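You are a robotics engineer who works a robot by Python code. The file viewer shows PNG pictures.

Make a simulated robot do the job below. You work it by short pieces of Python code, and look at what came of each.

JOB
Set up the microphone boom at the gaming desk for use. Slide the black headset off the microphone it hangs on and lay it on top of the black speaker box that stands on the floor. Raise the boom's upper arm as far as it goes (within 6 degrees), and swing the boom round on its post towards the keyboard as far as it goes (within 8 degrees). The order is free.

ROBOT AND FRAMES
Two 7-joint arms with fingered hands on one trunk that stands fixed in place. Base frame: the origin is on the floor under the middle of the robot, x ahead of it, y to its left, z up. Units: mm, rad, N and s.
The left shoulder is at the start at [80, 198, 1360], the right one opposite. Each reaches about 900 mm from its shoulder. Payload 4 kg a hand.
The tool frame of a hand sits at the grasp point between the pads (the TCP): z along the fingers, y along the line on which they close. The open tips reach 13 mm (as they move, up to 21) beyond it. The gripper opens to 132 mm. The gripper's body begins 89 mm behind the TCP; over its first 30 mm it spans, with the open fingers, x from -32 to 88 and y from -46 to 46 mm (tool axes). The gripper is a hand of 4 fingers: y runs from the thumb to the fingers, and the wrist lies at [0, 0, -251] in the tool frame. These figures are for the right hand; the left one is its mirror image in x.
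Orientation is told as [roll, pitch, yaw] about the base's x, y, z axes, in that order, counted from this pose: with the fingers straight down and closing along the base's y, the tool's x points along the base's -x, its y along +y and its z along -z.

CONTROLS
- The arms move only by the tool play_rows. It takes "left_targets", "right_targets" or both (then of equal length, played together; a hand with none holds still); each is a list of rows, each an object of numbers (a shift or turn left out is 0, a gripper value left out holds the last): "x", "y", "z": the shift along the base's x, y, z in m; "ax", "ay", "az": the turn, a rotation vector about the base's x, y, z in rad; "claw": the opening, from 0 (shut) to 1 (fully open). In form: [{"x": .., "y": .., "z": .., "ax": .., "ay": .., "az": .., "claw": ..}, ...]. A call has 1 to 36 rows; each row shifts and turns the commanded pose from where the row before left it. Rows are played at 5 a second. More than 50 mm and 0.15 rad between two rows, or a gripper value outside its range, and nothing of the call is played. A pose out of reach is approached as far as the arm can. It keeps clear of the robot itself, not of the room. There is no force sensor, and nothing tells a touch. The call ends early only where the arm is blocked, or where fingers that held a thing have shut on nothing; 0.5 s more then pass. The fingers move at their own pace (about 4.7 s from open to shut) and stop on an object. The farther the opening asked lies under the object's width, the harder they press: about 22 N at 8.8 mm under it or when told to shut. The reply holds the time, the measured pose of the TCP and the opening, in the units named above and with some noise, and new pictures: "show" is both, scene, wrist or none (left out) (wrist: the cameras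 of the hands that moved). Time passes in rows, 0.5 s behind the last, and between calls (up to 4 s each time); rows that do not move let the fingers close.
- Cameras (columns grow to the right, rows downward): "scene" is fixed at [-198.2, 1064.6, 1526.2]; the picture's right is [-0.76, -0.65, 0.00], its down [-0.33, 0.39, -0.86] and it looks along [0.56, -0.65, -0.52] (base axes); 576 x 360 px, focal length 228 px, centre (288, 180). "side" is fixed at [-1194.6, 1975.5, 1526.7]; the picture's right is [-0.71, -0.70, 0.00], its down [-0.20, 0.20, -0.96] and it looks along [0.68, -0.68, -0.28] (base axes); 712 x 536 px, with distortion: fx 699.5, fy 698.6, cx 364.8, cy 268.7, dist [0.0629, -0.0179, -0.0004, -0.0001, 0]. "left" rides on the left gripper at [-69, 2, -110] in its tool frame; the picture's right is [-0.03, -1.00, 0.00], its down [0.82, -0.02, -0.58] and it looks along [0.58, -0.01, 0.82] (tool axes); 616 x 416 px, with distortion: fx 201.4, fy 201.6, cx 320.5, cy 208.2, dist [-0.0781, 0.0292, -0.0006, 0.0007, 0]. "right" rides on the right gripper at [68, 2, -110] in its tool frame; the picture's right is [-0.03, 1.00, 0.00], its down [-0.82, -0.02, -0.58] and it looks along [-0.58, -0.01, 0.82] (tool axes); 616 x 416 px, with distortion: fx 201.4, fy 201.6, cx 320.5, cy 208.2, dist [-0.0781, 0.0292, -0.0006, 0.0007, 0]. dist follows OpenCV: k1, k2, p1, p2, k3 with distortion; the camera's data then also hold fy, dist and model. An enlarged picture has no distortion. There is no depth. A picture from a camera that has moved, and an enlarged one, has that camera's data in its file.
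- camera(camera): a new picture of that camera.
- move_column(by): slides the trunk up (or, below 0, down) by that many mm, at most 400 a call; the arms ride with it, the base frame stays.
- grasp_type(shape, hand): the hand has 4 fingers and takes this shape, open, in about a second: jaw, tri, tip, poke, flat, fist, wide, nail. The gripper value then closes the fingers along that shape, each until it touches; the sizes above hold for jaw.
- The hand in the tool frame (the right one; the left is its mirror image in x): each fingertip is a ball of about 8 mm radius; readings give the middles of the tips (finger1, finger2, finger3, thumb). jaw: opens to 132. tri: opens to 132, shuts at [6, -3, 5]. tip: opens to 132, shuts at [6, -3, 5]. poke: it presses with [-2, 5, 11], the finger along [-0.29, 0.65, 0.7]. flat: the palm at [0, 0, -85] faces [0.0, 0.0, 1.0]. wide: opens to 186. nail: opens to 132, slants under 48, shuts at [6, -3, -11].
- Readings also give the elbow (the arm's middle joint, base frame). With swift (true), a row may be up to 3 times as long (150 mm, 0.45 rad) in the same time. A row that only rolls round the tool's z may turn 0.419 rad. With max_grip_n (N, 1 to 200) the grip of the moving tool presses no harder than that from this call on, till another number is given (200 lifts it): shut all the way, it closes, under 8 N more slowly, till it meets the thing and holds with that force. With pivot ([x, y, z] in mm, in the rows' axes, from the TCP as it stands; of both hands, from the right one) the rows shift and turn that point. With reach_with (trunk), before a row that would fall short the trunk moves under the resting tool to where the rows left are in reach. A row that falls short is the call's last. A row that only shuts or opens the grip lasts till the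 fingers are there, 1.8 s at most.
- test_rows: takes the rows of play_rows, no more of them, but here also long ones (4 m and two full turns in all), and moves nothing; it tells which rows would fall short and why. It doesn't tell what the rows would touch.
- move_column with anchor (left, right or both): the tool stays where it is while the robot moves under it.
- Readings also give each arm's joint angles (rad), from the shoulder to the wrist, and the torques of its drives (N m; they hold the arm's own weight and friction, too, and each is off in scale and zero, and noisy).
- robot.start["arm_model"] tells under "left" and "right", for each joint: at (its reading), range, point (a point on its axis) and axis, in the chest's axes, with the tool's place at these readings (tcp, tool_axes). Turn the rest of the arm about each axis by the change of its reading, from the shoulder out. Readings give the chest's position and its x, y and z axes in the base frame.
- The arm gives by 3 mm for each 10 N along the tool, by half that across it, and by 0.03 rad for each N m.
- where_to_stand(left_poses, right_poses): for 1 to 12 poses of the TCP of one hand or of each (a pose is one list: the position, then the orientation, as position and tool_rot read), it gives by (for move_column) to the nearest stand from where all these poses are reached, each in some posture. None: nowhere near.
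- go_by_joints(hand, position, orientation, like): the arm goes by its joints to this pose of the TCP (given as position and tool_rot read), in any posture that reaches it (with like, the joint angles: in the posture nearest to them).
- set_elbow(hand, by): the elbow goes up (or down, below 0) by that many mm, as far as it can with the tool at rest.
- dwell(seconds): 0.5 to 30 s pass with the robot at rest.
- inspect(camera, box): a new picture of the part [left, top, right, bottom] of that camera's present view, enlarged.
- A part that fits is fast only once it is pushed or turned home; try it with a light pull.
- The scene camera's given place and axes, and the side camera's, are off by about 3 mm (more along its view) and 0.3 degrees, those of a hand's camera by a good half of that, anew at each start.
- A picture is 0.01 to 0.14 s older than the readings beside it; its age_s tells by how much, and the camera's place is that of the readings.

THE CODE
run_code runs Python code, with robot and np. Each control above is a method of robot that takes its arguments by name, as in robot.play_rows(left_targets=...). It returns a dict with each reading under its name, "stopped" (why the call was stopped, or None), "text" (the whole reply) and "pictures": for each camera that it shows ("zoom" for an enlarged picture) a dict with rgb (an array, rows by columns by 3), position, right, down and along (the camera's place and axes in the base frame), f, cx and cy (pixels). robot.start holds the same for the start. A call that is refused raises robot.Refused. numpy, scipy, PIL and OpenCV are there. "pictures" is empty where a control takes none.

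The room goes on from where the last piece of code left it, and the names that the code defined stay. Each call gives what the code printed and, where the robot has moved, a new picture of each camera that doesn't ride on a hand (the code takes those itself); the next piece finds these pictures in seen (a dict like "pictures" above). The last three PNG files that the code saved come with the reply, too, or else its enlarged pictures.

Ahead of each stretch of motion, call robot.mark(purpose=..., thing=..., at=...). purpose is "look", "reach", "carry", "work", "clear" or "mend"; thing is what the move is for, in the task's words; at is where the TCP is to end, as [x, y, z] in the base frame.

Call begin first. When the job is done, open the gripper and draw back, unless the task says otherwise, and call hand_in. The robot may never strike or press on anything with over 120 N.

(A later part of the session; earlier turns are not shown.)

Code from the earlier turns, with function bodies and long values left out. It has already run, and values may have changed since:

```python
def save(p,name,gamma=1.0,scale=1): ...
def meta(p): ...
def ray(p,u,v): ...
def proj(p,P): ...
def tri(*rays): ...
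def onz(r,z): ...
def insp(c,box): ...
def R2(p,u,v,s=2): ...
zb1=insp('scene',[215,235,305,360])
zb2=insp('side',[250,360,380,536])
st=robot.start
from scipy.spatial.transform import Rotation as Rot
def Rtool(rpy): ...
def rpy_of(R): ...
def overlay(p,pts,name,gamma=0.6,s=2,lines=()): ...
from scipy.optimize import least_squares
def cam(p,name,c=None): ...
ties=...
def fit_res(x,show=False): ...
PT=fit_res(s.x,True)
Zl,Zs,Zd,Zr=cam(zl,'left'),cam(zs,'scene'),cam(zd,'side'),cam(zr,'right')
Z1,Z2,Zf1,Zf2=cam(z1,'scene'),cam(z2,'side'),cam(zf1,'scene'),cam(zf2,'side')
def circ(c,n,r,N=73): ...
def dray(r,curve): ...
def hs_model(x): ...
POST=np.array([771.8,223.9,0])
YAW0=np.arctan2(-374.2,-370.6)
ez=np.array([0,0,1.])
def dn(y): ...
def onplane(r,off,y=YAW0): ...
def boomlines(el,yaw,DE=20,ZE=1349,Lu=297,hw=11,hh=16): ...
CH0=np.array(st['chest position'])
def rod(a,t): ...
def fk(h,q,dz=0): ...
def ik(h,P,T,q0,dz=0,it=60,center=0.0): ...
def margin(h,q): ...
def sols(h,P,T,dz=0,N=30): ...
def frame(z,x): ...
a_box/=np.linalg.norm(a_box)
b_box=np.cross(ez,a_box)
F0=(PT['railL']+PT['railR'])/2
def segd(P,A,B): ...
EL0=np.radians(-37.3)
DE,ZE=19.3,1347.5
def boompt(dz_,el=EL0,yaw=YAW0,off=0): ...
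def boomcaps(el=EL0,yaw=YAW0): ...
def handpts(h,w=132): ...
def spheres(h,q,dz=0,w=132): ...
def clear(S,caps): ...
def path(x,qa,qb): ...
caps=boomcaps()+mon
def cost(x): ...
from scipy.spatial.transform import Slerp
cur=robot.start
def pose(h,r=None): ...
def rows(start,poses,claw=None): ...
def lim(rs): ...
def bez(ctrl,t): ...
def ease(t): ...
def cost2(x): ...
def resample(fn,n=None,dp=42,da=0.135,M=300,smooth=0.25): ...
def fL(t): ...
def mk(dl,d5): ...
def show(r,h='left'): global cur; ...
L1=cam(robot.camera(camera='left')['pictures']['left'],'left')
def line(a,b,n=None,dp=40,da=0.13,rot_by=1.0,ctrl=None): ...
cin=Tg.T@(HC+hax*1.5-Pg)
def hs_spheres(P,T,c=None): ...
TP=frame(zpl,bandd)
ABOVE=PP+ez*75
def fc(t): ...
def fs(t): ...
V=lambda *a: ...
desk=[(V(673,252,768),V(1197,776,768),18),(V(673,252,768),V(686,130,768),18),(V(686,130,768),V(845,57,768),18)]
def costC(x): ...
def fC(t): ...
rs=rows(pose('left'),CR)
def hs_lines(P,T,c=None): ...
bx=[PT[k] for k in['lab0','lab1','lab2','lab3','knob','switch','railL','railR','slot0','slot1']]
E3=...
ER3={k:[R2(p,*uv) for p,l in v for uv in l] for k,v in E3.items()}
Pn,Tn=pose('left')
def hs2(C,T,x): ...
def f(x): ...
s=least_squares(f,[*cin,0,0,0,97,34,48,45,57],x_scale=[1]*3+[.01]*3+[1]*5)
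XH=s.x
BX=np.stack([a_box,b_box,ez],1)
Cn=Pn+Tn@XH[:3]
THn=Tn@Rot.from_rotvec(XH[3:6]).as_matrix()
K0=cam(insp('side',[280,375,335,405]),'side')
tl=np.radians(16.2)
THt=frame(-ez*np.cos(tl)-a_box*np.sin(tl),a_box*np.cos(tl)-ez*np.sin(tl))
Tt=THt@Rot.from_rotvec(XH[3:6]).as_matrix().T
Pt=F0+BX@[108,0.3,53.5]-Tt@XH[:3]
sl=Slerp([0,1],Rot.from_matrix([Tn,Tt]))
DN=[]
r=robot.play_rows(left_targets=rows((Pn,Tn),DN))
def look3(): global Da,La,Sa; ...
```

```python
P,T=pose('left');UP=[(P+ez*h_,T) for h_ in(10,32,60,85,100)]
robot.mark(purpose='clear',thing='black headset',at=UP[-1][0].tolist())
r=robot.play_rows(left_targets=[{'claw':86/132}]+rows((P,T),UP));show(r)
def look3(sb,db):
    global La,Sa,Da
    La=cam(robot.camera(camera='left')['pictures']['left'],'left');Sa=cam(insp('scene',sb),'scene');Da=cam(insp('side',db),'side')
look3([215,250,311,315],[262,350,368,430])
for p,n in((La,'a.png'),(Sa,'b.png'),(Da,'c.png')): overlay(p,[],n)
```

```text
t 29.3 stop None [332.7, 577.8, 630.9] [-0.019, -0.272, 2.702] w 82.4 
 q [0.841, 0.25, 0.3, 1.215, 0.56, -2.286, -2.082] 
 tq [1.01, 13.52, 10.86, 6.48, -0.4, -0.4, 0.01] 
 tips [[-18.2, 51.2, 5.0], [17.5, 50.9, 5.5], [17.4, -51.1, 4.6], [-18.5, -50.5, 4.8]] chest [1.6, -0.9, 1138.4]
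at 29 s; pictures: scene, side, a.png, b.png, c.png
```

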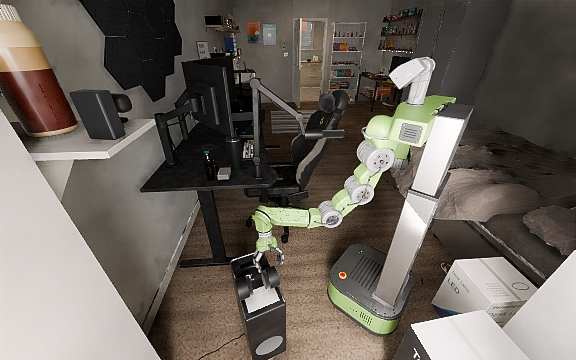

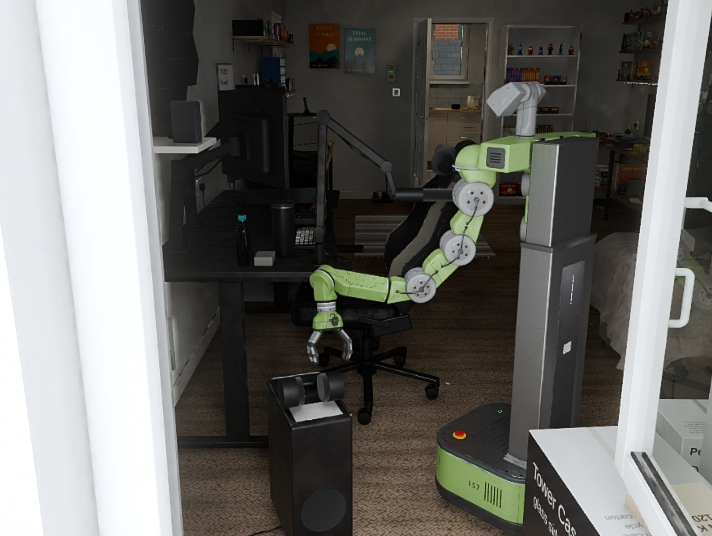

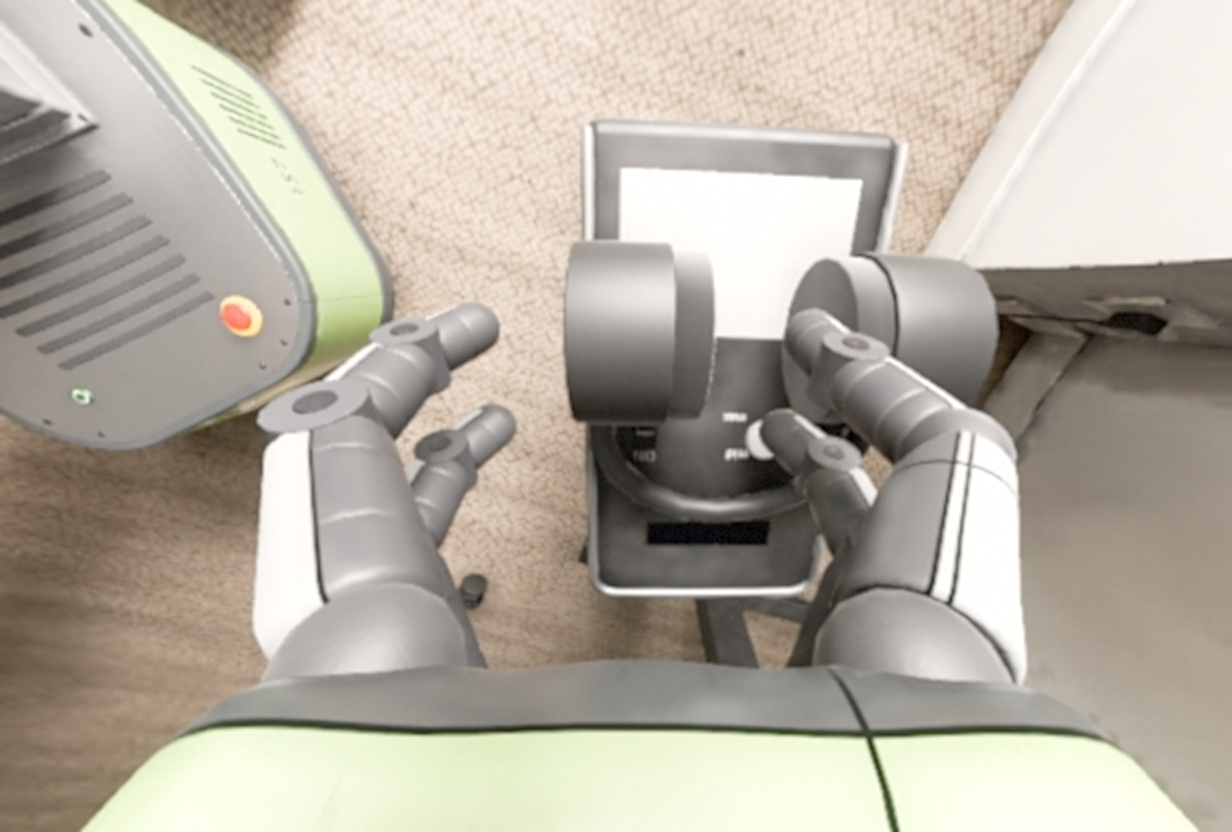

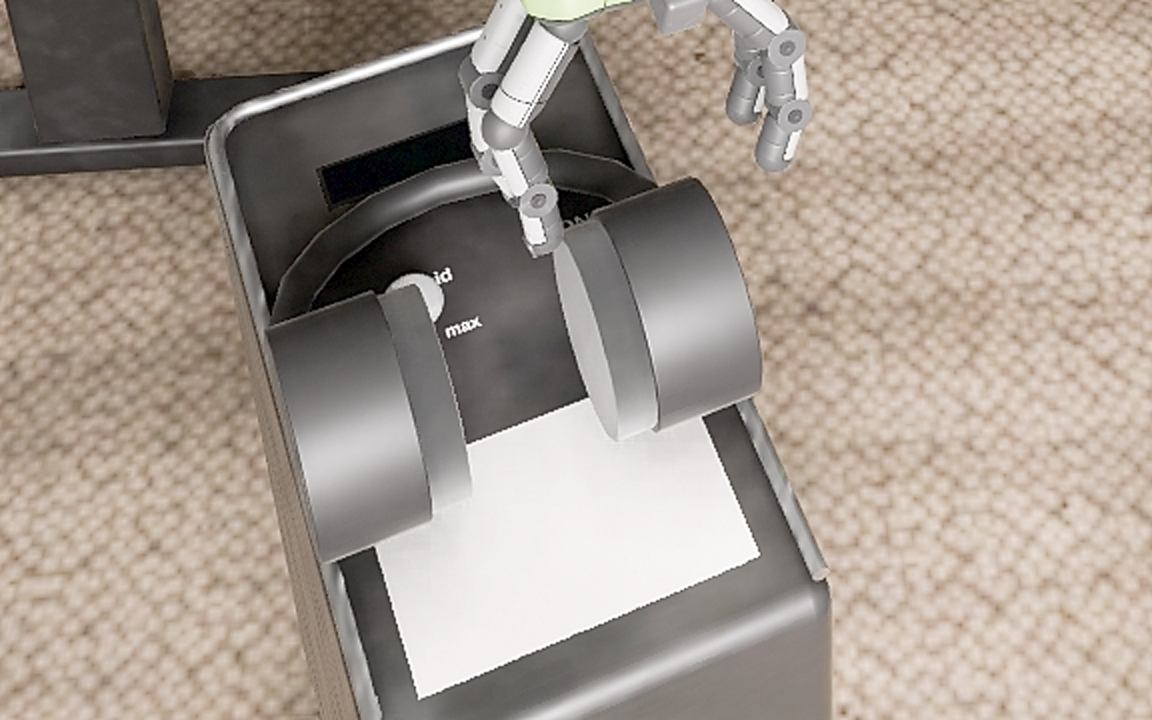

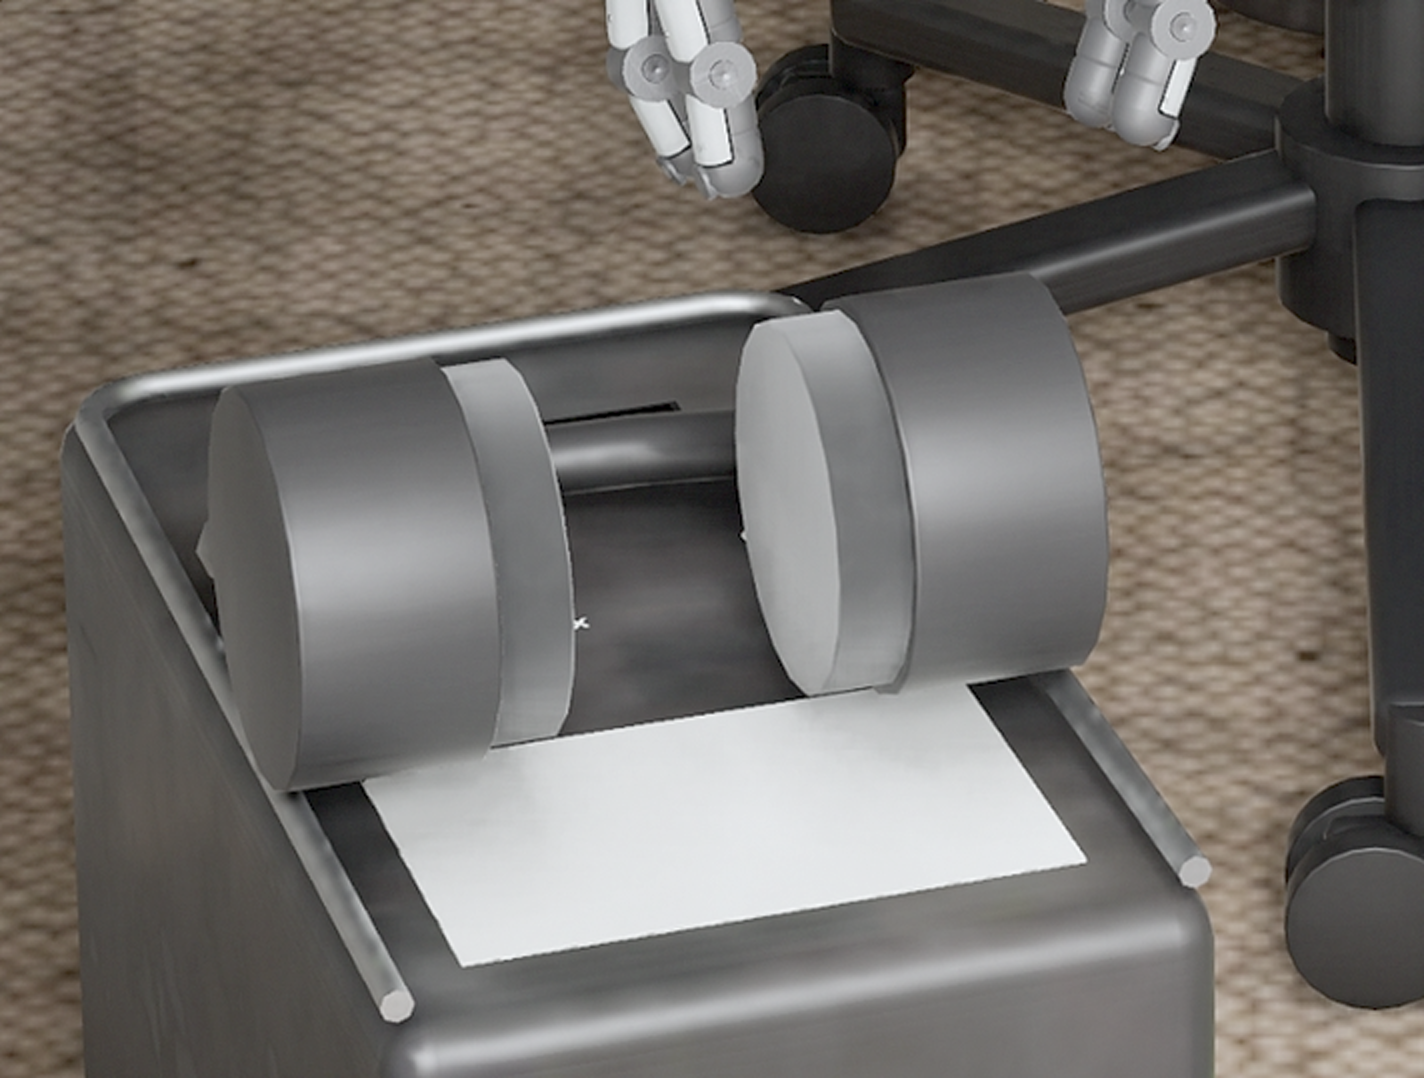

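```python
HSref=(Sa,Da)
def uvw(el,yaw):
    d,n=dn(yaw);return POST+d*DE+ez*ZE,d*np.cos(el)+ez*np.sin(el),-d*np.sin(el)+ez*np.cos(el),n
Eo,u,w,n=uvw(EL0,YAW0)
for nm,rr in[('mid',[R2(L1,1134,500),R2(Zf2,305,598),R2(Zf1,298,500)]),('head',[R2(L1,920,262),R2(Zl,503,362)]),('end',[R2(Zd,318,465),R2(Zl,485,272),R2(L1,997,5)])]:
    P,e=tri(*rr);print(nm,(P-Eo)@np.stack([u,w,n],1),e)
def gpose(el,yaw,r_=215,beta=0.15,sg=1,depth=0):
    Eo,u,w,n=uvw(el,yaw);z=-n*np.cos(beta)+u*np.sin(beta);T=frame(z,u*sg)
    return Eo+u*r_-z*(5-depth),T
for dz in(0,60):
  for sg in(1,-1):
    print('dz',dz,'sg',sg,'y axis',gpose(EL0,YAW0,sg=sg)[1][:,1])
    for q in sols('left',*gpose(EL0,YAW0,sg=sg),dz):
        if q[5]>0: continue
        print(' grasp',q.round(2))
        for el in(-10,15,40):
            for e_ in np.linspace(el-25,el,5): q,e=ik('left',*gpose(np.radians(e_),YAW0,sg=sg),q,dz,center=.05)
            q2=q.copy()
            for sw in range(5,125,5):
                q3,e2=ik('left',*gpose(np.radians(el),YAW0+np.radians(sw),sg=sg),q2,dz,center=.05)
                if e2>5e-3:break
                q2=q3
            print('  el',el,q.round(2),round(e,3),'max swing',sw-5,q2.round(2))
zz=cam(insp('left',[280,190,420,290]),'left');save(zz,'a.png',.5,2)
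```

```text
mid [168.043 -27.993 -21.263] [2.4, 1.0, 1.4]
head [305.326 -19.58  -28.206] [1.5, 1.5]
end [364.715 -85.216 -22.372] [1.8, 0.3, 1.5]
dz 0 sg 1 y axis [ 0.426  0.431 -0.795]
 grasp [ 0.22 -0.39  1.64  0.63  1.73 -1.39  1.69]
  el -10 [ 0.18 -0.4   1.62  0.92  1.69 -1.42  2.44] 0.0 max swing 30 [-0.24 -0.24  1.51  0.87  0.47 -0.72  2.91]
  el 15 [ 0.18 -0.21  1.64  0.87  1.71 -1.41  2.98] 0.033 max swing 0 [ 0.18 -0.21  1.64  0.87  1.71 -1.41  2.98]
  el 40 [ 0.22  0.36  1.64  0.06  1.98 -1.36  2.98] 0.245 max swing 0 [ 0.22  0.36  1.64  0.06  1.98 -1.36  2.98]
dz 0 sg -1 y axis [-0.426 -0.431  0.795]
code10:29: RuntimeWarning: divide by zero encountered in scalar divide
  dq*=min(1,.3/np.abs(dq).max());q=np.clip(q+dq,lo+.02,hi-.02)
 grasp [ 0.22 -0.39  1.61  0.66  1.73 -1.39 -1.44]
  el -10 [ 0.18 -0.39  1.61  0.94  1.69 -1.42 -0.7 ] 0.0 max swing 75 [-0.44  1.13  0.27  0.37 -1.1  -0.99  1.38]
  el 15 [ 0.18 -0.16  1.56  0.98  1.67 -1.45 -0.05] 0.0 max swing 75 [-0.44  1.21  0.3   0.4  -1.05 -1.    1.68]
  el 40 [ 0.23  0.19  1.46  0.83  1.69 -1.45  0.47] 0.0 max swing 80 [-0.41  1.37  0.24  0.38 -1.07 -1.09  2.1 ]
dz 60 sg 1 y axis [ 0.426  0.431 -0.795]
 grasp [ 0.22 -0.42  1.62  0.5   1.79 -1.35  1.48]
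  el -10 [ 0.18 -0.51  1.62  0.85  1.74 -1.36  2.24] 0.0 max swing 35 [-0.29 -0.28  1.64  0.53  0.19 -0.39  2.98]
  el 15 [ 0.18 -0.35  1.62  0.92  1.72 -1.39  2.88] 0.0 max swing 15 [-0.04 -0.36  1.59  0.99  1.17 -0.97  2.97]
  el 40 [ 0.22 -0.    1.64  0.43  1.94 -1.3   2.98] 0.19 max swing 0 [ 0.22 -0.    1.64  0.43  1.94 -1.3   2.98]
dz 60 sg -1 y axis [-0.426 -0.431  0.795]
 grasp [ 0.22 -0.41  1.59  0.54  1.79 -1.35 -1.64]
  el -10 [ 0.18 -0.5   1.61  0.86  1.74 -1.37 -0.9 ] 0.0 max swing 75 [-0.44  1.13  0.16  0.35 -1.22 -0.96  1.55]
  el 15 [ 0.18 -0.33  1.57  0.97  1.71 -1.39 -0.24] 0.0 max swing 75 [-0.44  1.11  0.3   0.41 -1.14 -0.98  1.79]
  el 40 [ 0.23 -0.01  1.49  0.86  1.72 -1.41  0.33] 0.0 max swing 80 [-0.41  1.2   0.32  0.42 -1.12 -1.07  2.17]
at 29 s; pictures: a.png
```

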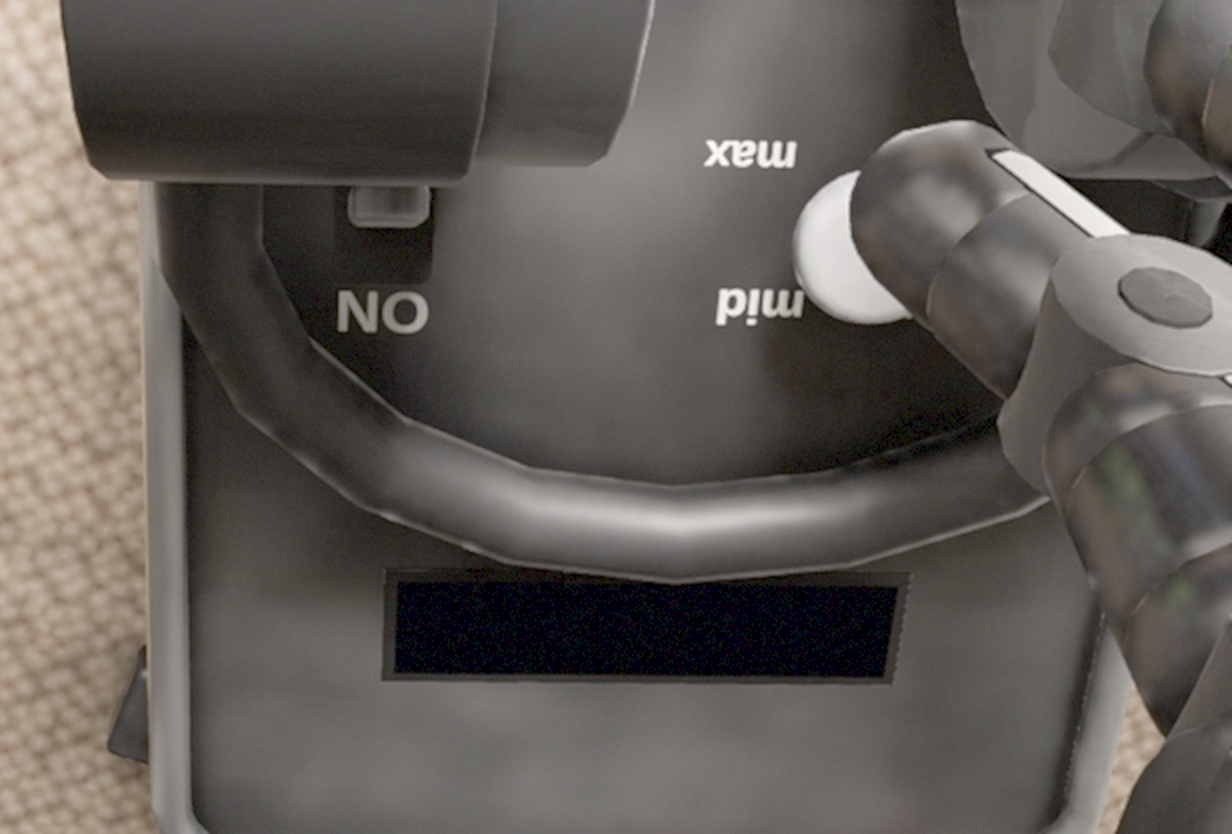

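```python
P,T=pose('left')
robot.mark(purpose='reach',thing="boom's upper arm",at=(P+ez*220).tolist())
r=robot.move_column(by=220);show(r);DZ=r['chest position'][2]-CH0[2]
RG,BETA=220,0.12
PB,TB=gpose(EL0,YAW0,RG,BETA,-1,depth=0);PREB=PB-TB[:,2]*55
qa=np.array(cur['left_joint angles']);offa=pose('left')[0]-fk('left',qa,DZ)[0];print(offa)
qb,e=ik('left',PREB,TB,[.3,-.2,.8,1.4,1.8,-1.5,-1.4],DZ);print(qb,e)
def fB(t):
    P,T,_,_=fk('left',qa+(qb-qa)*t,DZ);return P+offa*(1-t),Rot.from_matrix(T).as_matrix()
BR=resample(fB,dp=46,da=.135);q=qa
for P,T in BR:
    q,e=ik('left',P,T,q,DZ,center=.05);print(P.round(),q.round(2),round(e,3),fk('left',q,DZ)[2][5].round(),clear(spheres('left',q,DZ,70),caps+desk).min().round())
rs=rows(pose('left'),BR,64/132);print(lim(rs),robot.test_rows(left_targets=rs)['text'])
```

```text
t 33.4 stop None [334.9, 576.8, 851.0] [-0.019, -0.272, 2.702] w 82.4 
 q [0.84, 0.253, 0.291, 1.22, 0.562, -2.29, -2.079] 
 tq [1.61, 12.53, 10.87, 6.62, -0.33, -0.29, 0.04] 
 tips [[-18.2, 51.2, 5.0], [17.5, 50.9, 5.5], [17.4, -51.1, 4.6], [-18.5, -50.5, 4.8]] chest [3.1, -0.9, 1357.3]
[ 1.642 -0.757  0.114]
[ 0.342 -0.2    0.934  1.444  1.772 -1.582 -1.097] 0.0002718551765183111
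[354. 568. 852.] [ 0.82  0.24  0.31  1.23  0.6  -2.27 -2.04] 0.0 [ 398.  538. 1097.] 294.0
[392. 548. 856.] [ 0.79  0.22  0.33  1.25  0.68 -2.23 -1.98] 0.0 [ 406.  524. 1106.] 282.0
[429. 525. 865.] [ 0.75  0.2   0.36  1.28  0.77 -2.18 -1.91] 0.0 [ 413.  510. 1115.] 270.0
[464. 500. 877.] [ 0.72  0.17  0.39  1.31  0.85 -2.14 -1.84] 0.0 [ 420.  496. 1124.] 260.0
[495. 473. 892.] [ 0.69  0.15  0.42  1.33  0.93 -2.1  -1.78] 0.0 [ 425.  482. 1133.] 242.0
[524. 444. 910.] [ 0.66  0.13  0.44  1.35  1.01 -2.06 -1.71] 0.0 [ 430.  468. 1142.] 222.0
[549. 414. 931.] [ 0.63  0.11  0.47  1.38  1.08 -2.02 -1.64] 0.0 [ 434.  454. 1151.] 198.0
[571. 383. 955.] [ 0.6   0.09  0.5   1.4   1.16 -1.97 -1.58] 0.0 [ 437.  440. 1159.] 172.0
[588. 351. 980.] [ 0.57  0.06  0.52  1.43  1.23 -1.93 -1.51] 0.0 [ 439.  426. 1168.] 144.0
[ 602.  319. 1008.] [ 0.54  0.04  0.55  1.45  1.31 -1.89 -1.45] 0.0 [ 441.  412. 1177.] 124.0
[ 612.  287. 1038.] [ 0.51  0.02  0.57  1.48  1.38 -1.85 -1.38] 0.0 [ 442.  398. 1186.] 114.0
[ 618.  256. 1069.] [ 0.48  0.01  0.6   1.5   1.45 -1.81 -1.32] 0.0 [ 443.  385. 1195.] 111.0
[ 619.  226. 1101.] [ 0.45 -0.01  0.62  1.52  1.53 -1.76 -1.25] 0.0 [ 442.  371. 1205.] 94.0
[ 617.  196. 1135.] [ 0.42 -0.03  0.65  1.55  1.6  -1.72 -1.19] 0.0 [ 441.  357. 1214.] 66.0
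[ 612.  169. 1168.] [ 0.39 -0.05  0.67  1.57  1.67 -1.67 -1.12] 0.0 [ 440.  344. 1223.] 36.0
[ 602.  143. 1202.] [ 0.36 -0.07  0.69  1.6   1.73 -1.63 -1.06] 0.0 [ 438.  331. 1232.] 31.0
[ 597.  132. 1219.] [ 0.34 -0.07  0.7   1.61  1.77 -1.6  -1.03] 0.0 [ 436.  324. 1237.] 40.0
(np.float64(44.5), np.float64(0.131), 17) every row is in reach
left fingertips at the last pose, as now bent (base frame): [[565.0, 98.0, 1248.0], [588.0, 116.0, 1270.0], [632.0, 159.0, 1188.0], [609.0, 142.0, 1167.0]]
at 33 s; pictures: scene, side
```

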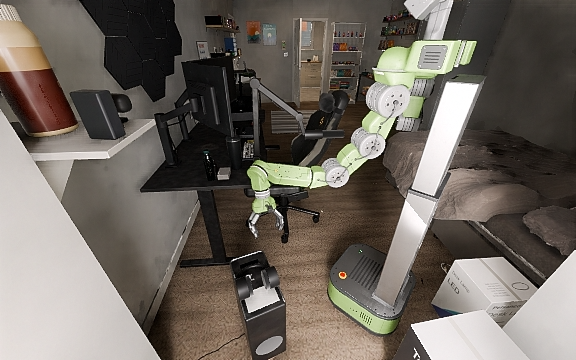

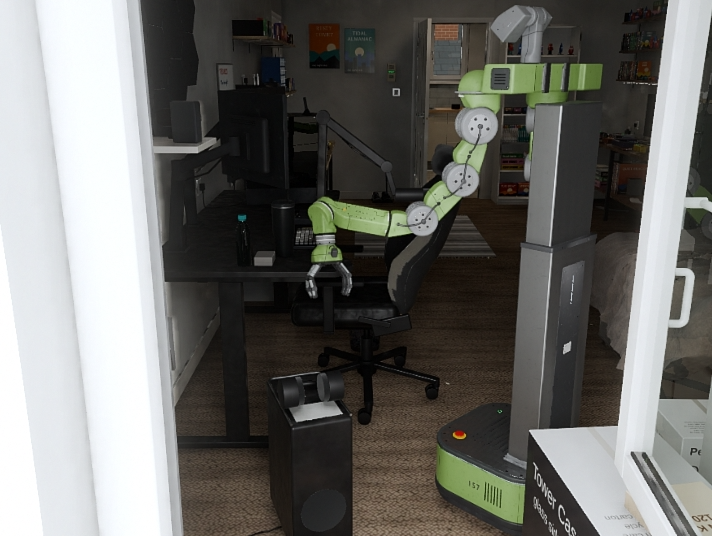

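```python
robot.mark(purpose='reach',thing="boom's upper arm",at=PREB.tolist())
r=robot.play_rows(left_targets=rs);show(r);print(PREB,rpy_of(TB))
look3([235,60,345,150],[295,90,445,220])
for p,n in((La,'a.png'),(Da,'c.png')): overlay(p,[PB],n,lines=boomlines(EL0,YAW0,DE,ZE,296))
```

```text
t 38.0 stop None [593.5, 132.7, 1216.8] [1.487, 0.646, -2.498] w 63.8 
 q [0.354, -0.054, 0.653, 1.653, 1.784, -1.614, -1.016] 
 tq [1.02, 7.94, 13.96, 5.34, 0.79, 0.64, 0.11] 
 tips [[-17.8, 40.6, 5.1], [16.8, 40.0, 6.1], [17.5, -40.0, 5.3], [-17.7, -39.7, 4.6]] chest [1.1, -0.7, 1357.3]
[ 596.768  131.821 1218.535] [ 1.48   0.646 -2.502]
at 38 s; pictures: scene, side, a.png, c.png
```

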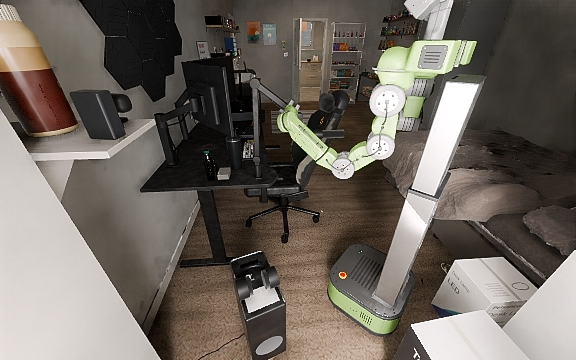

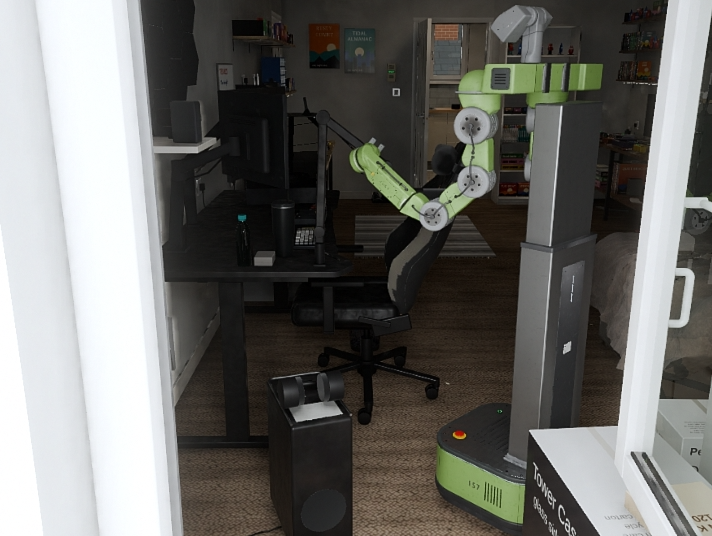

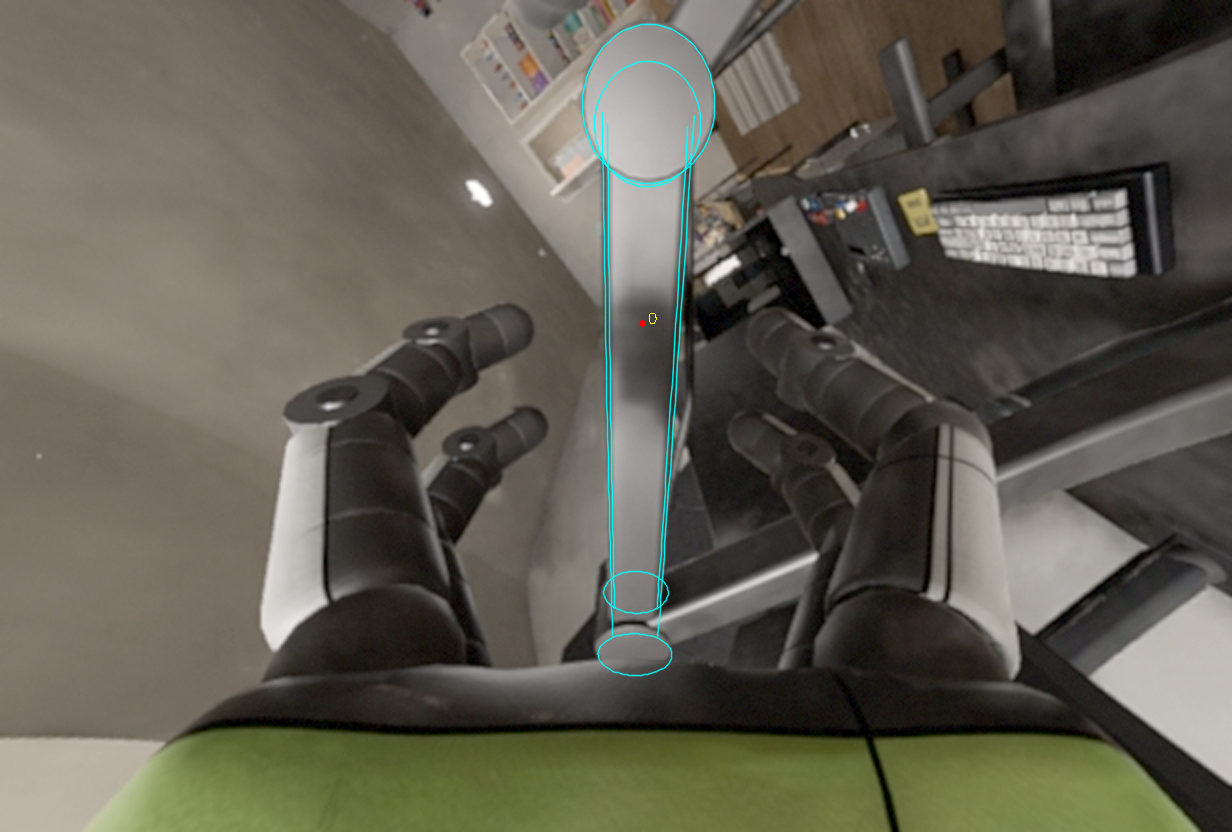

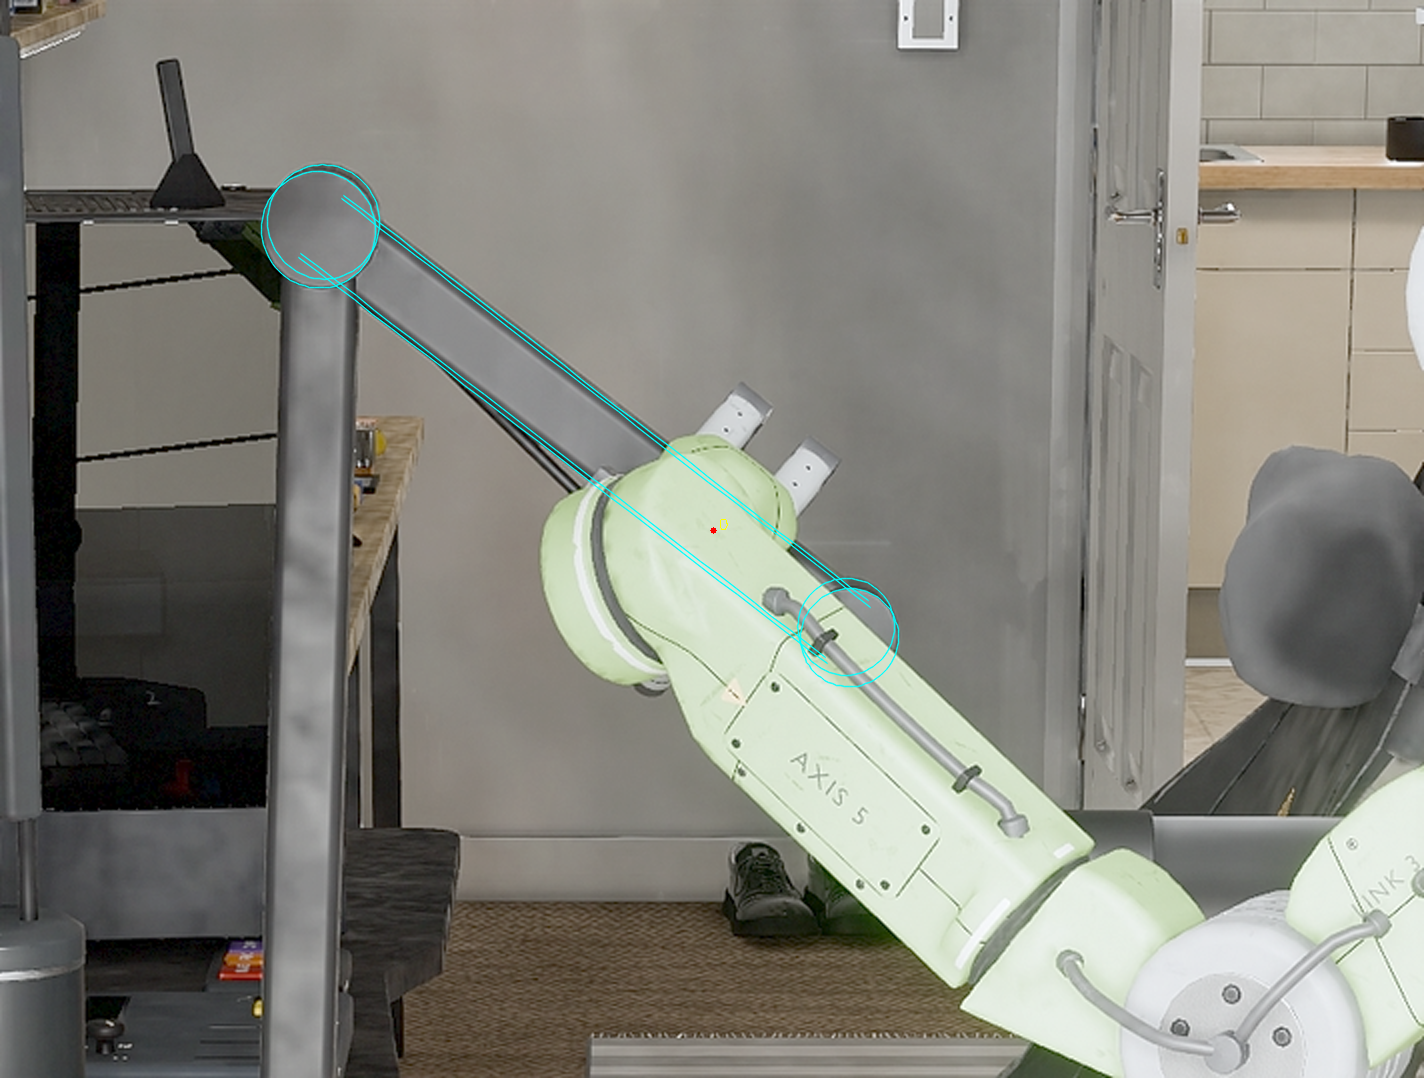

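```python
data=[(st['left_joint angles'],st['left_joint torques']),
([0.405,-0.016,0.695,1.297,2.702,-2.489,-1.735],[0.55,11.12,11.71,5.84,0.9,0.7,0.12]),
([0.403,-0.014,0.691,1.292,2.7,-2.492,-1.742],[1.4,11.39,11.57,6.61,0.81,0.7,0.12]),
([0.841,0.25,0.3,1.215,0.56,-2.286,-2.082],[1.01,13.52,10.86,6.48,-0.4,-0.4,0.01]),
([0.84,0.253,0.291,1.22,0.562,-2.29,-2.079],[1.61,12.53,10.87,6.62,-0.33,-0.29,0.04]),
(cur['left_joint angles'],cur['left_joint torques'])]
def Yg(q):
    P,T,pts,J=fk('left',q);ax=J[3:].T;cols=[]
    for X,k in[(pts[2],2),(pts[3],3),(pts[4],4),(pts[5],5),(P-T[:,2]*130,7)]:
        c=np.cross(ax,X-pts)[:,2]*9.81e-3;c[k:]=0;cols.append(c)
    return np.c_[np.array(cols).T,np.eye(7)]
A_=np.vstack([Yg(q) for q,_ in data]+[np.c_[np.zeros((7,5)),np.eye(7)*.5]]);b_=np.r_[np.concatenate([t for _,t in data]),np.zeros(7)]
Wt=np.r_[np.tile([1,1,1,1,6,6,6],len(data)+1)]
gm=np.linalg.lstsq(A_*Wt[:,None],b_*Wt,rcond=None)[0];print(gm,(A_@gm-b_).reshape(-1,7).std(0))
def force(r):
    q=r['left_joint angles'];t=np.array(r['left_joint torques'])-Yg(q)@gm;J=fk('left',q)[3].copy();J[:3]/=1000
    W=np.array([1,1,1,1,5,5,5.]);A=np.vstack([J.T*W[:,None],np.c_[np.zeros((3,3)),np.eye(3)*2]])
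    return np.linalg.lstsq(A,np.r_[t*W,0,0,0],rcond=None)[0]
def report(r,el,yaw):
    global cur;cur=r
    Eo,u,w,n=uvw(el,yaw);B=np.stack([u,w,-n],1);P,T=pose('left');Pc,Tc=gpose(el,yaw,RG,BETA,-1);F=force(r)
    print('el %.1f sw %.1f'%(np.degrees(el),np.degrees(yaw-YAW0)),'stop',r['stopped'],'err(u,w,-n)',((P-Pc)@B).round(1),'rot',(Rot.from_matrix(T@Tc.T).as_rotvec()@B).round(3),'F',(F[:3]@B).round(1),'M',(F[3:]@B).round(2),'w',r['left_gripper_width'],'\n   tips',r['left_fingertips'],'q',r['left_joint angles'])
    return F[:3]@B,(P-Pc)@B
report(cur,EL0,YAW0)
AP=line(pose('left'),(PB,TB),5)
robot.mark(purpose='reach',thing="boom's upper arm",at=PB.tolist())
r=robot.play_rows(left_targets=rows(pose('left'),AP,[64/132]*3+[54/132]*2)+[{'claw':0.0}]);report(r,EL0,YAW0)
look3([235,60,345,150],[295,90,445,220])
for p,n in((La,'a.png'),(Sa,'c.png')): overlay(p,[PB],n,lines=boomlines(EL0,YAW0,DE,ZE,296))
```

```text
[ 1.947  0.039  3.123  0.173  0.876  1.093 -0.753  0.458  0.144 -0.038 -0.174  0.065] [0.374 0.911 0.981 0.414 0.054 0.052 0.047]
el -37.3 sw 0.0 stop None err(u,w,-n) [ -4.2  -0.4 -57.5] rot [ 0.005  0.003 -0.   ] F [ 1.   0.7 -1.2] M [-0.11  0.11 -0.05] w 63.8 
   tips [[-17.8, 40.6, 5.1], [16.8, 40.0, 6.1], [17.5, -40.0, 5.3], [-17.7, -39.7, 4.6]] q [0.354, -0.054, 0.653, 1.653, 1.784, -1.614, -1.016]
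el -37.3 sw 0.0 stop None err(u,w,-n) [-1.7 -0.4  1.8] rot [-0.003  0.003 -0.   ] F [ 0.6  3.2 -4.3] M [-0.18 -0.02  0.  ] w 31.1 
   tips [[-17.2, 21.9, 4.1], [17.9, 22.6, 4.1], [18.4, -21.9, 4.6], [-18.0, -22.2, 3.9]] q [0.216, 0.031, 0.618, 1.573, 1.635, -1.473, -1.061]
at 42 s; pictures: scene, side, a.png, c.png
```

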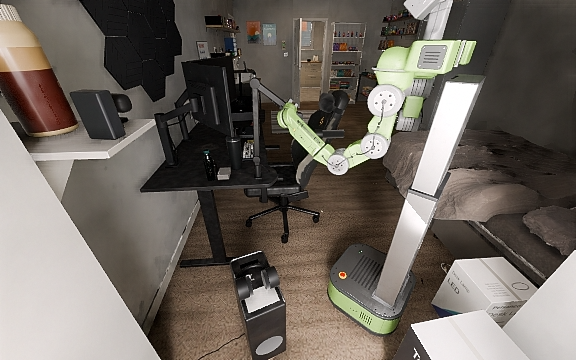

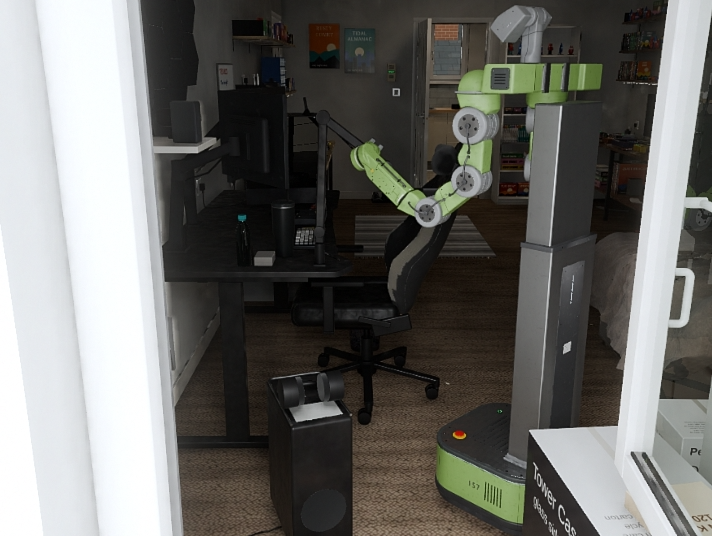

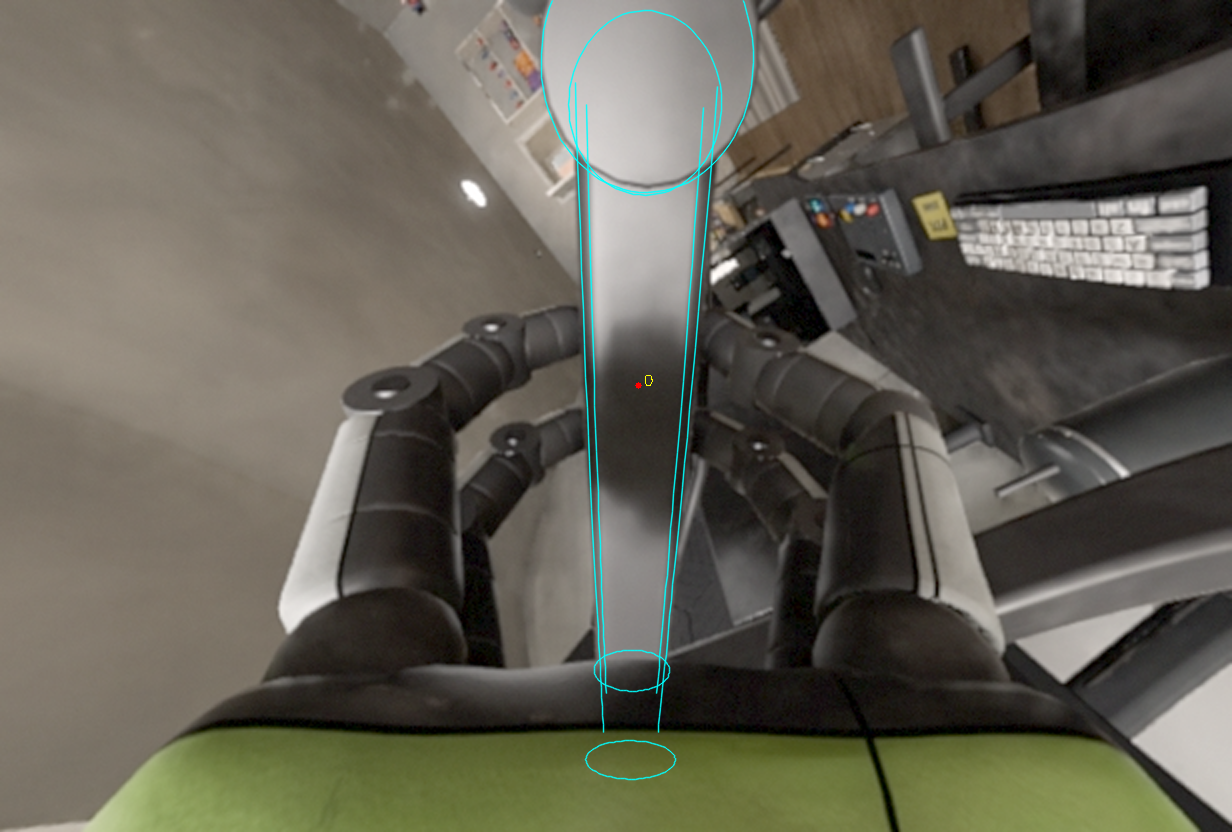

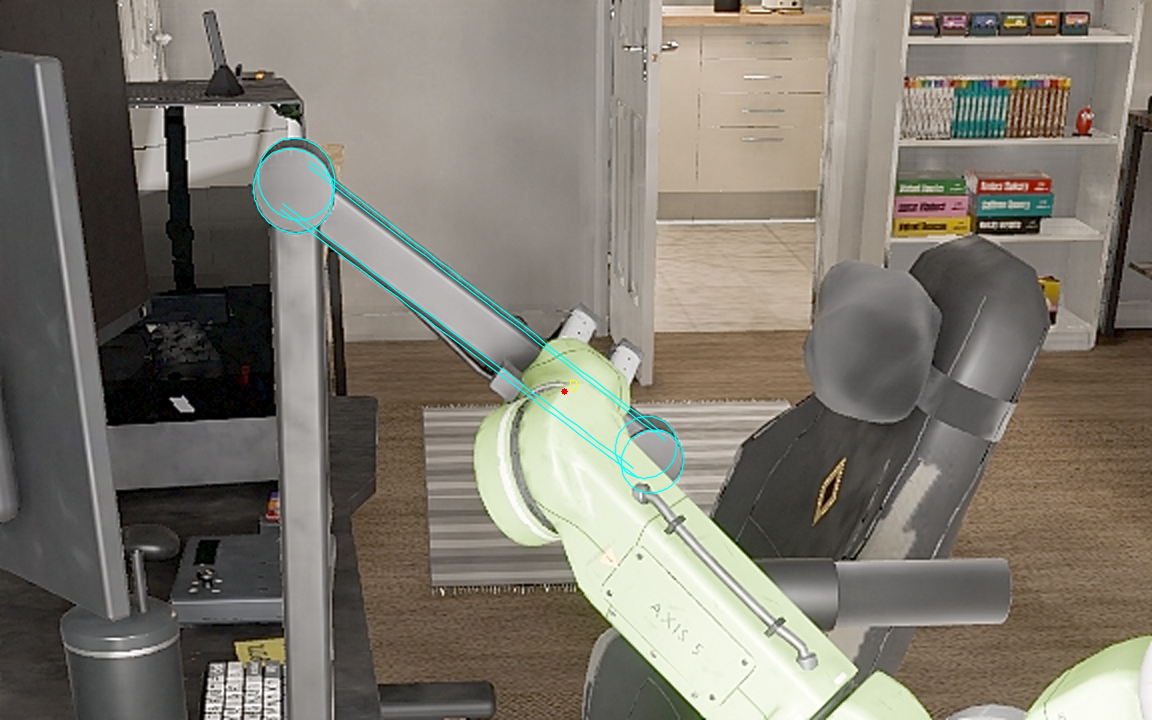

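```python
el,yaw=EL0,YAW0
def arc(el1,yaw1,n):
    global el,yaw
    ps=[gpose(el+(el1-el)*t,yaw+(yaw1-yaw)*t,RG,BETA,-1) for t in np.linspace(0,1,n+1)]
    r=robot.play_rows(left_targets=rows(ps[0],ps[1:]));el,yaw=el1,yaw1
    return report(r,el,yaw)
robot.mark(purpose='work',thing="boom's upper arm",at=gpose(np.radians(10),YAW0,RG,BETA,-1)[0].tolist())
arc(el+np.radians(10),yaw,4)
look3([235,50,355,150],[295,70,465,220])
for p,n in((La,'a.png'),(Sa,'c.png')): overlay(p,[boompt((526,1060),el,yaw)],n,lines=boomlines(el,yaw,DE,ZE,296))
```

```text
el -27.3 sw 0.0 stop None err(u,w,-n) [ -3.7 -16.    1.3] rot [-0.033 -0.001  0.013] F [ 1.8 28.  -0. ] M [-0.26 -0.15 -0.4 ] w 33.4 
   tips [[-17.2, 15.4, 3.6], [18.1, 18.1, 3.9], [17.2, -26.0, 5.9], [-17.5, -29.2, 6.7]] q [0.194, -0.01, 0.7, 1.613, 1.593, -1.499, -0.805]
at 43 s; pictures: scene, side, a.png, c.png
```

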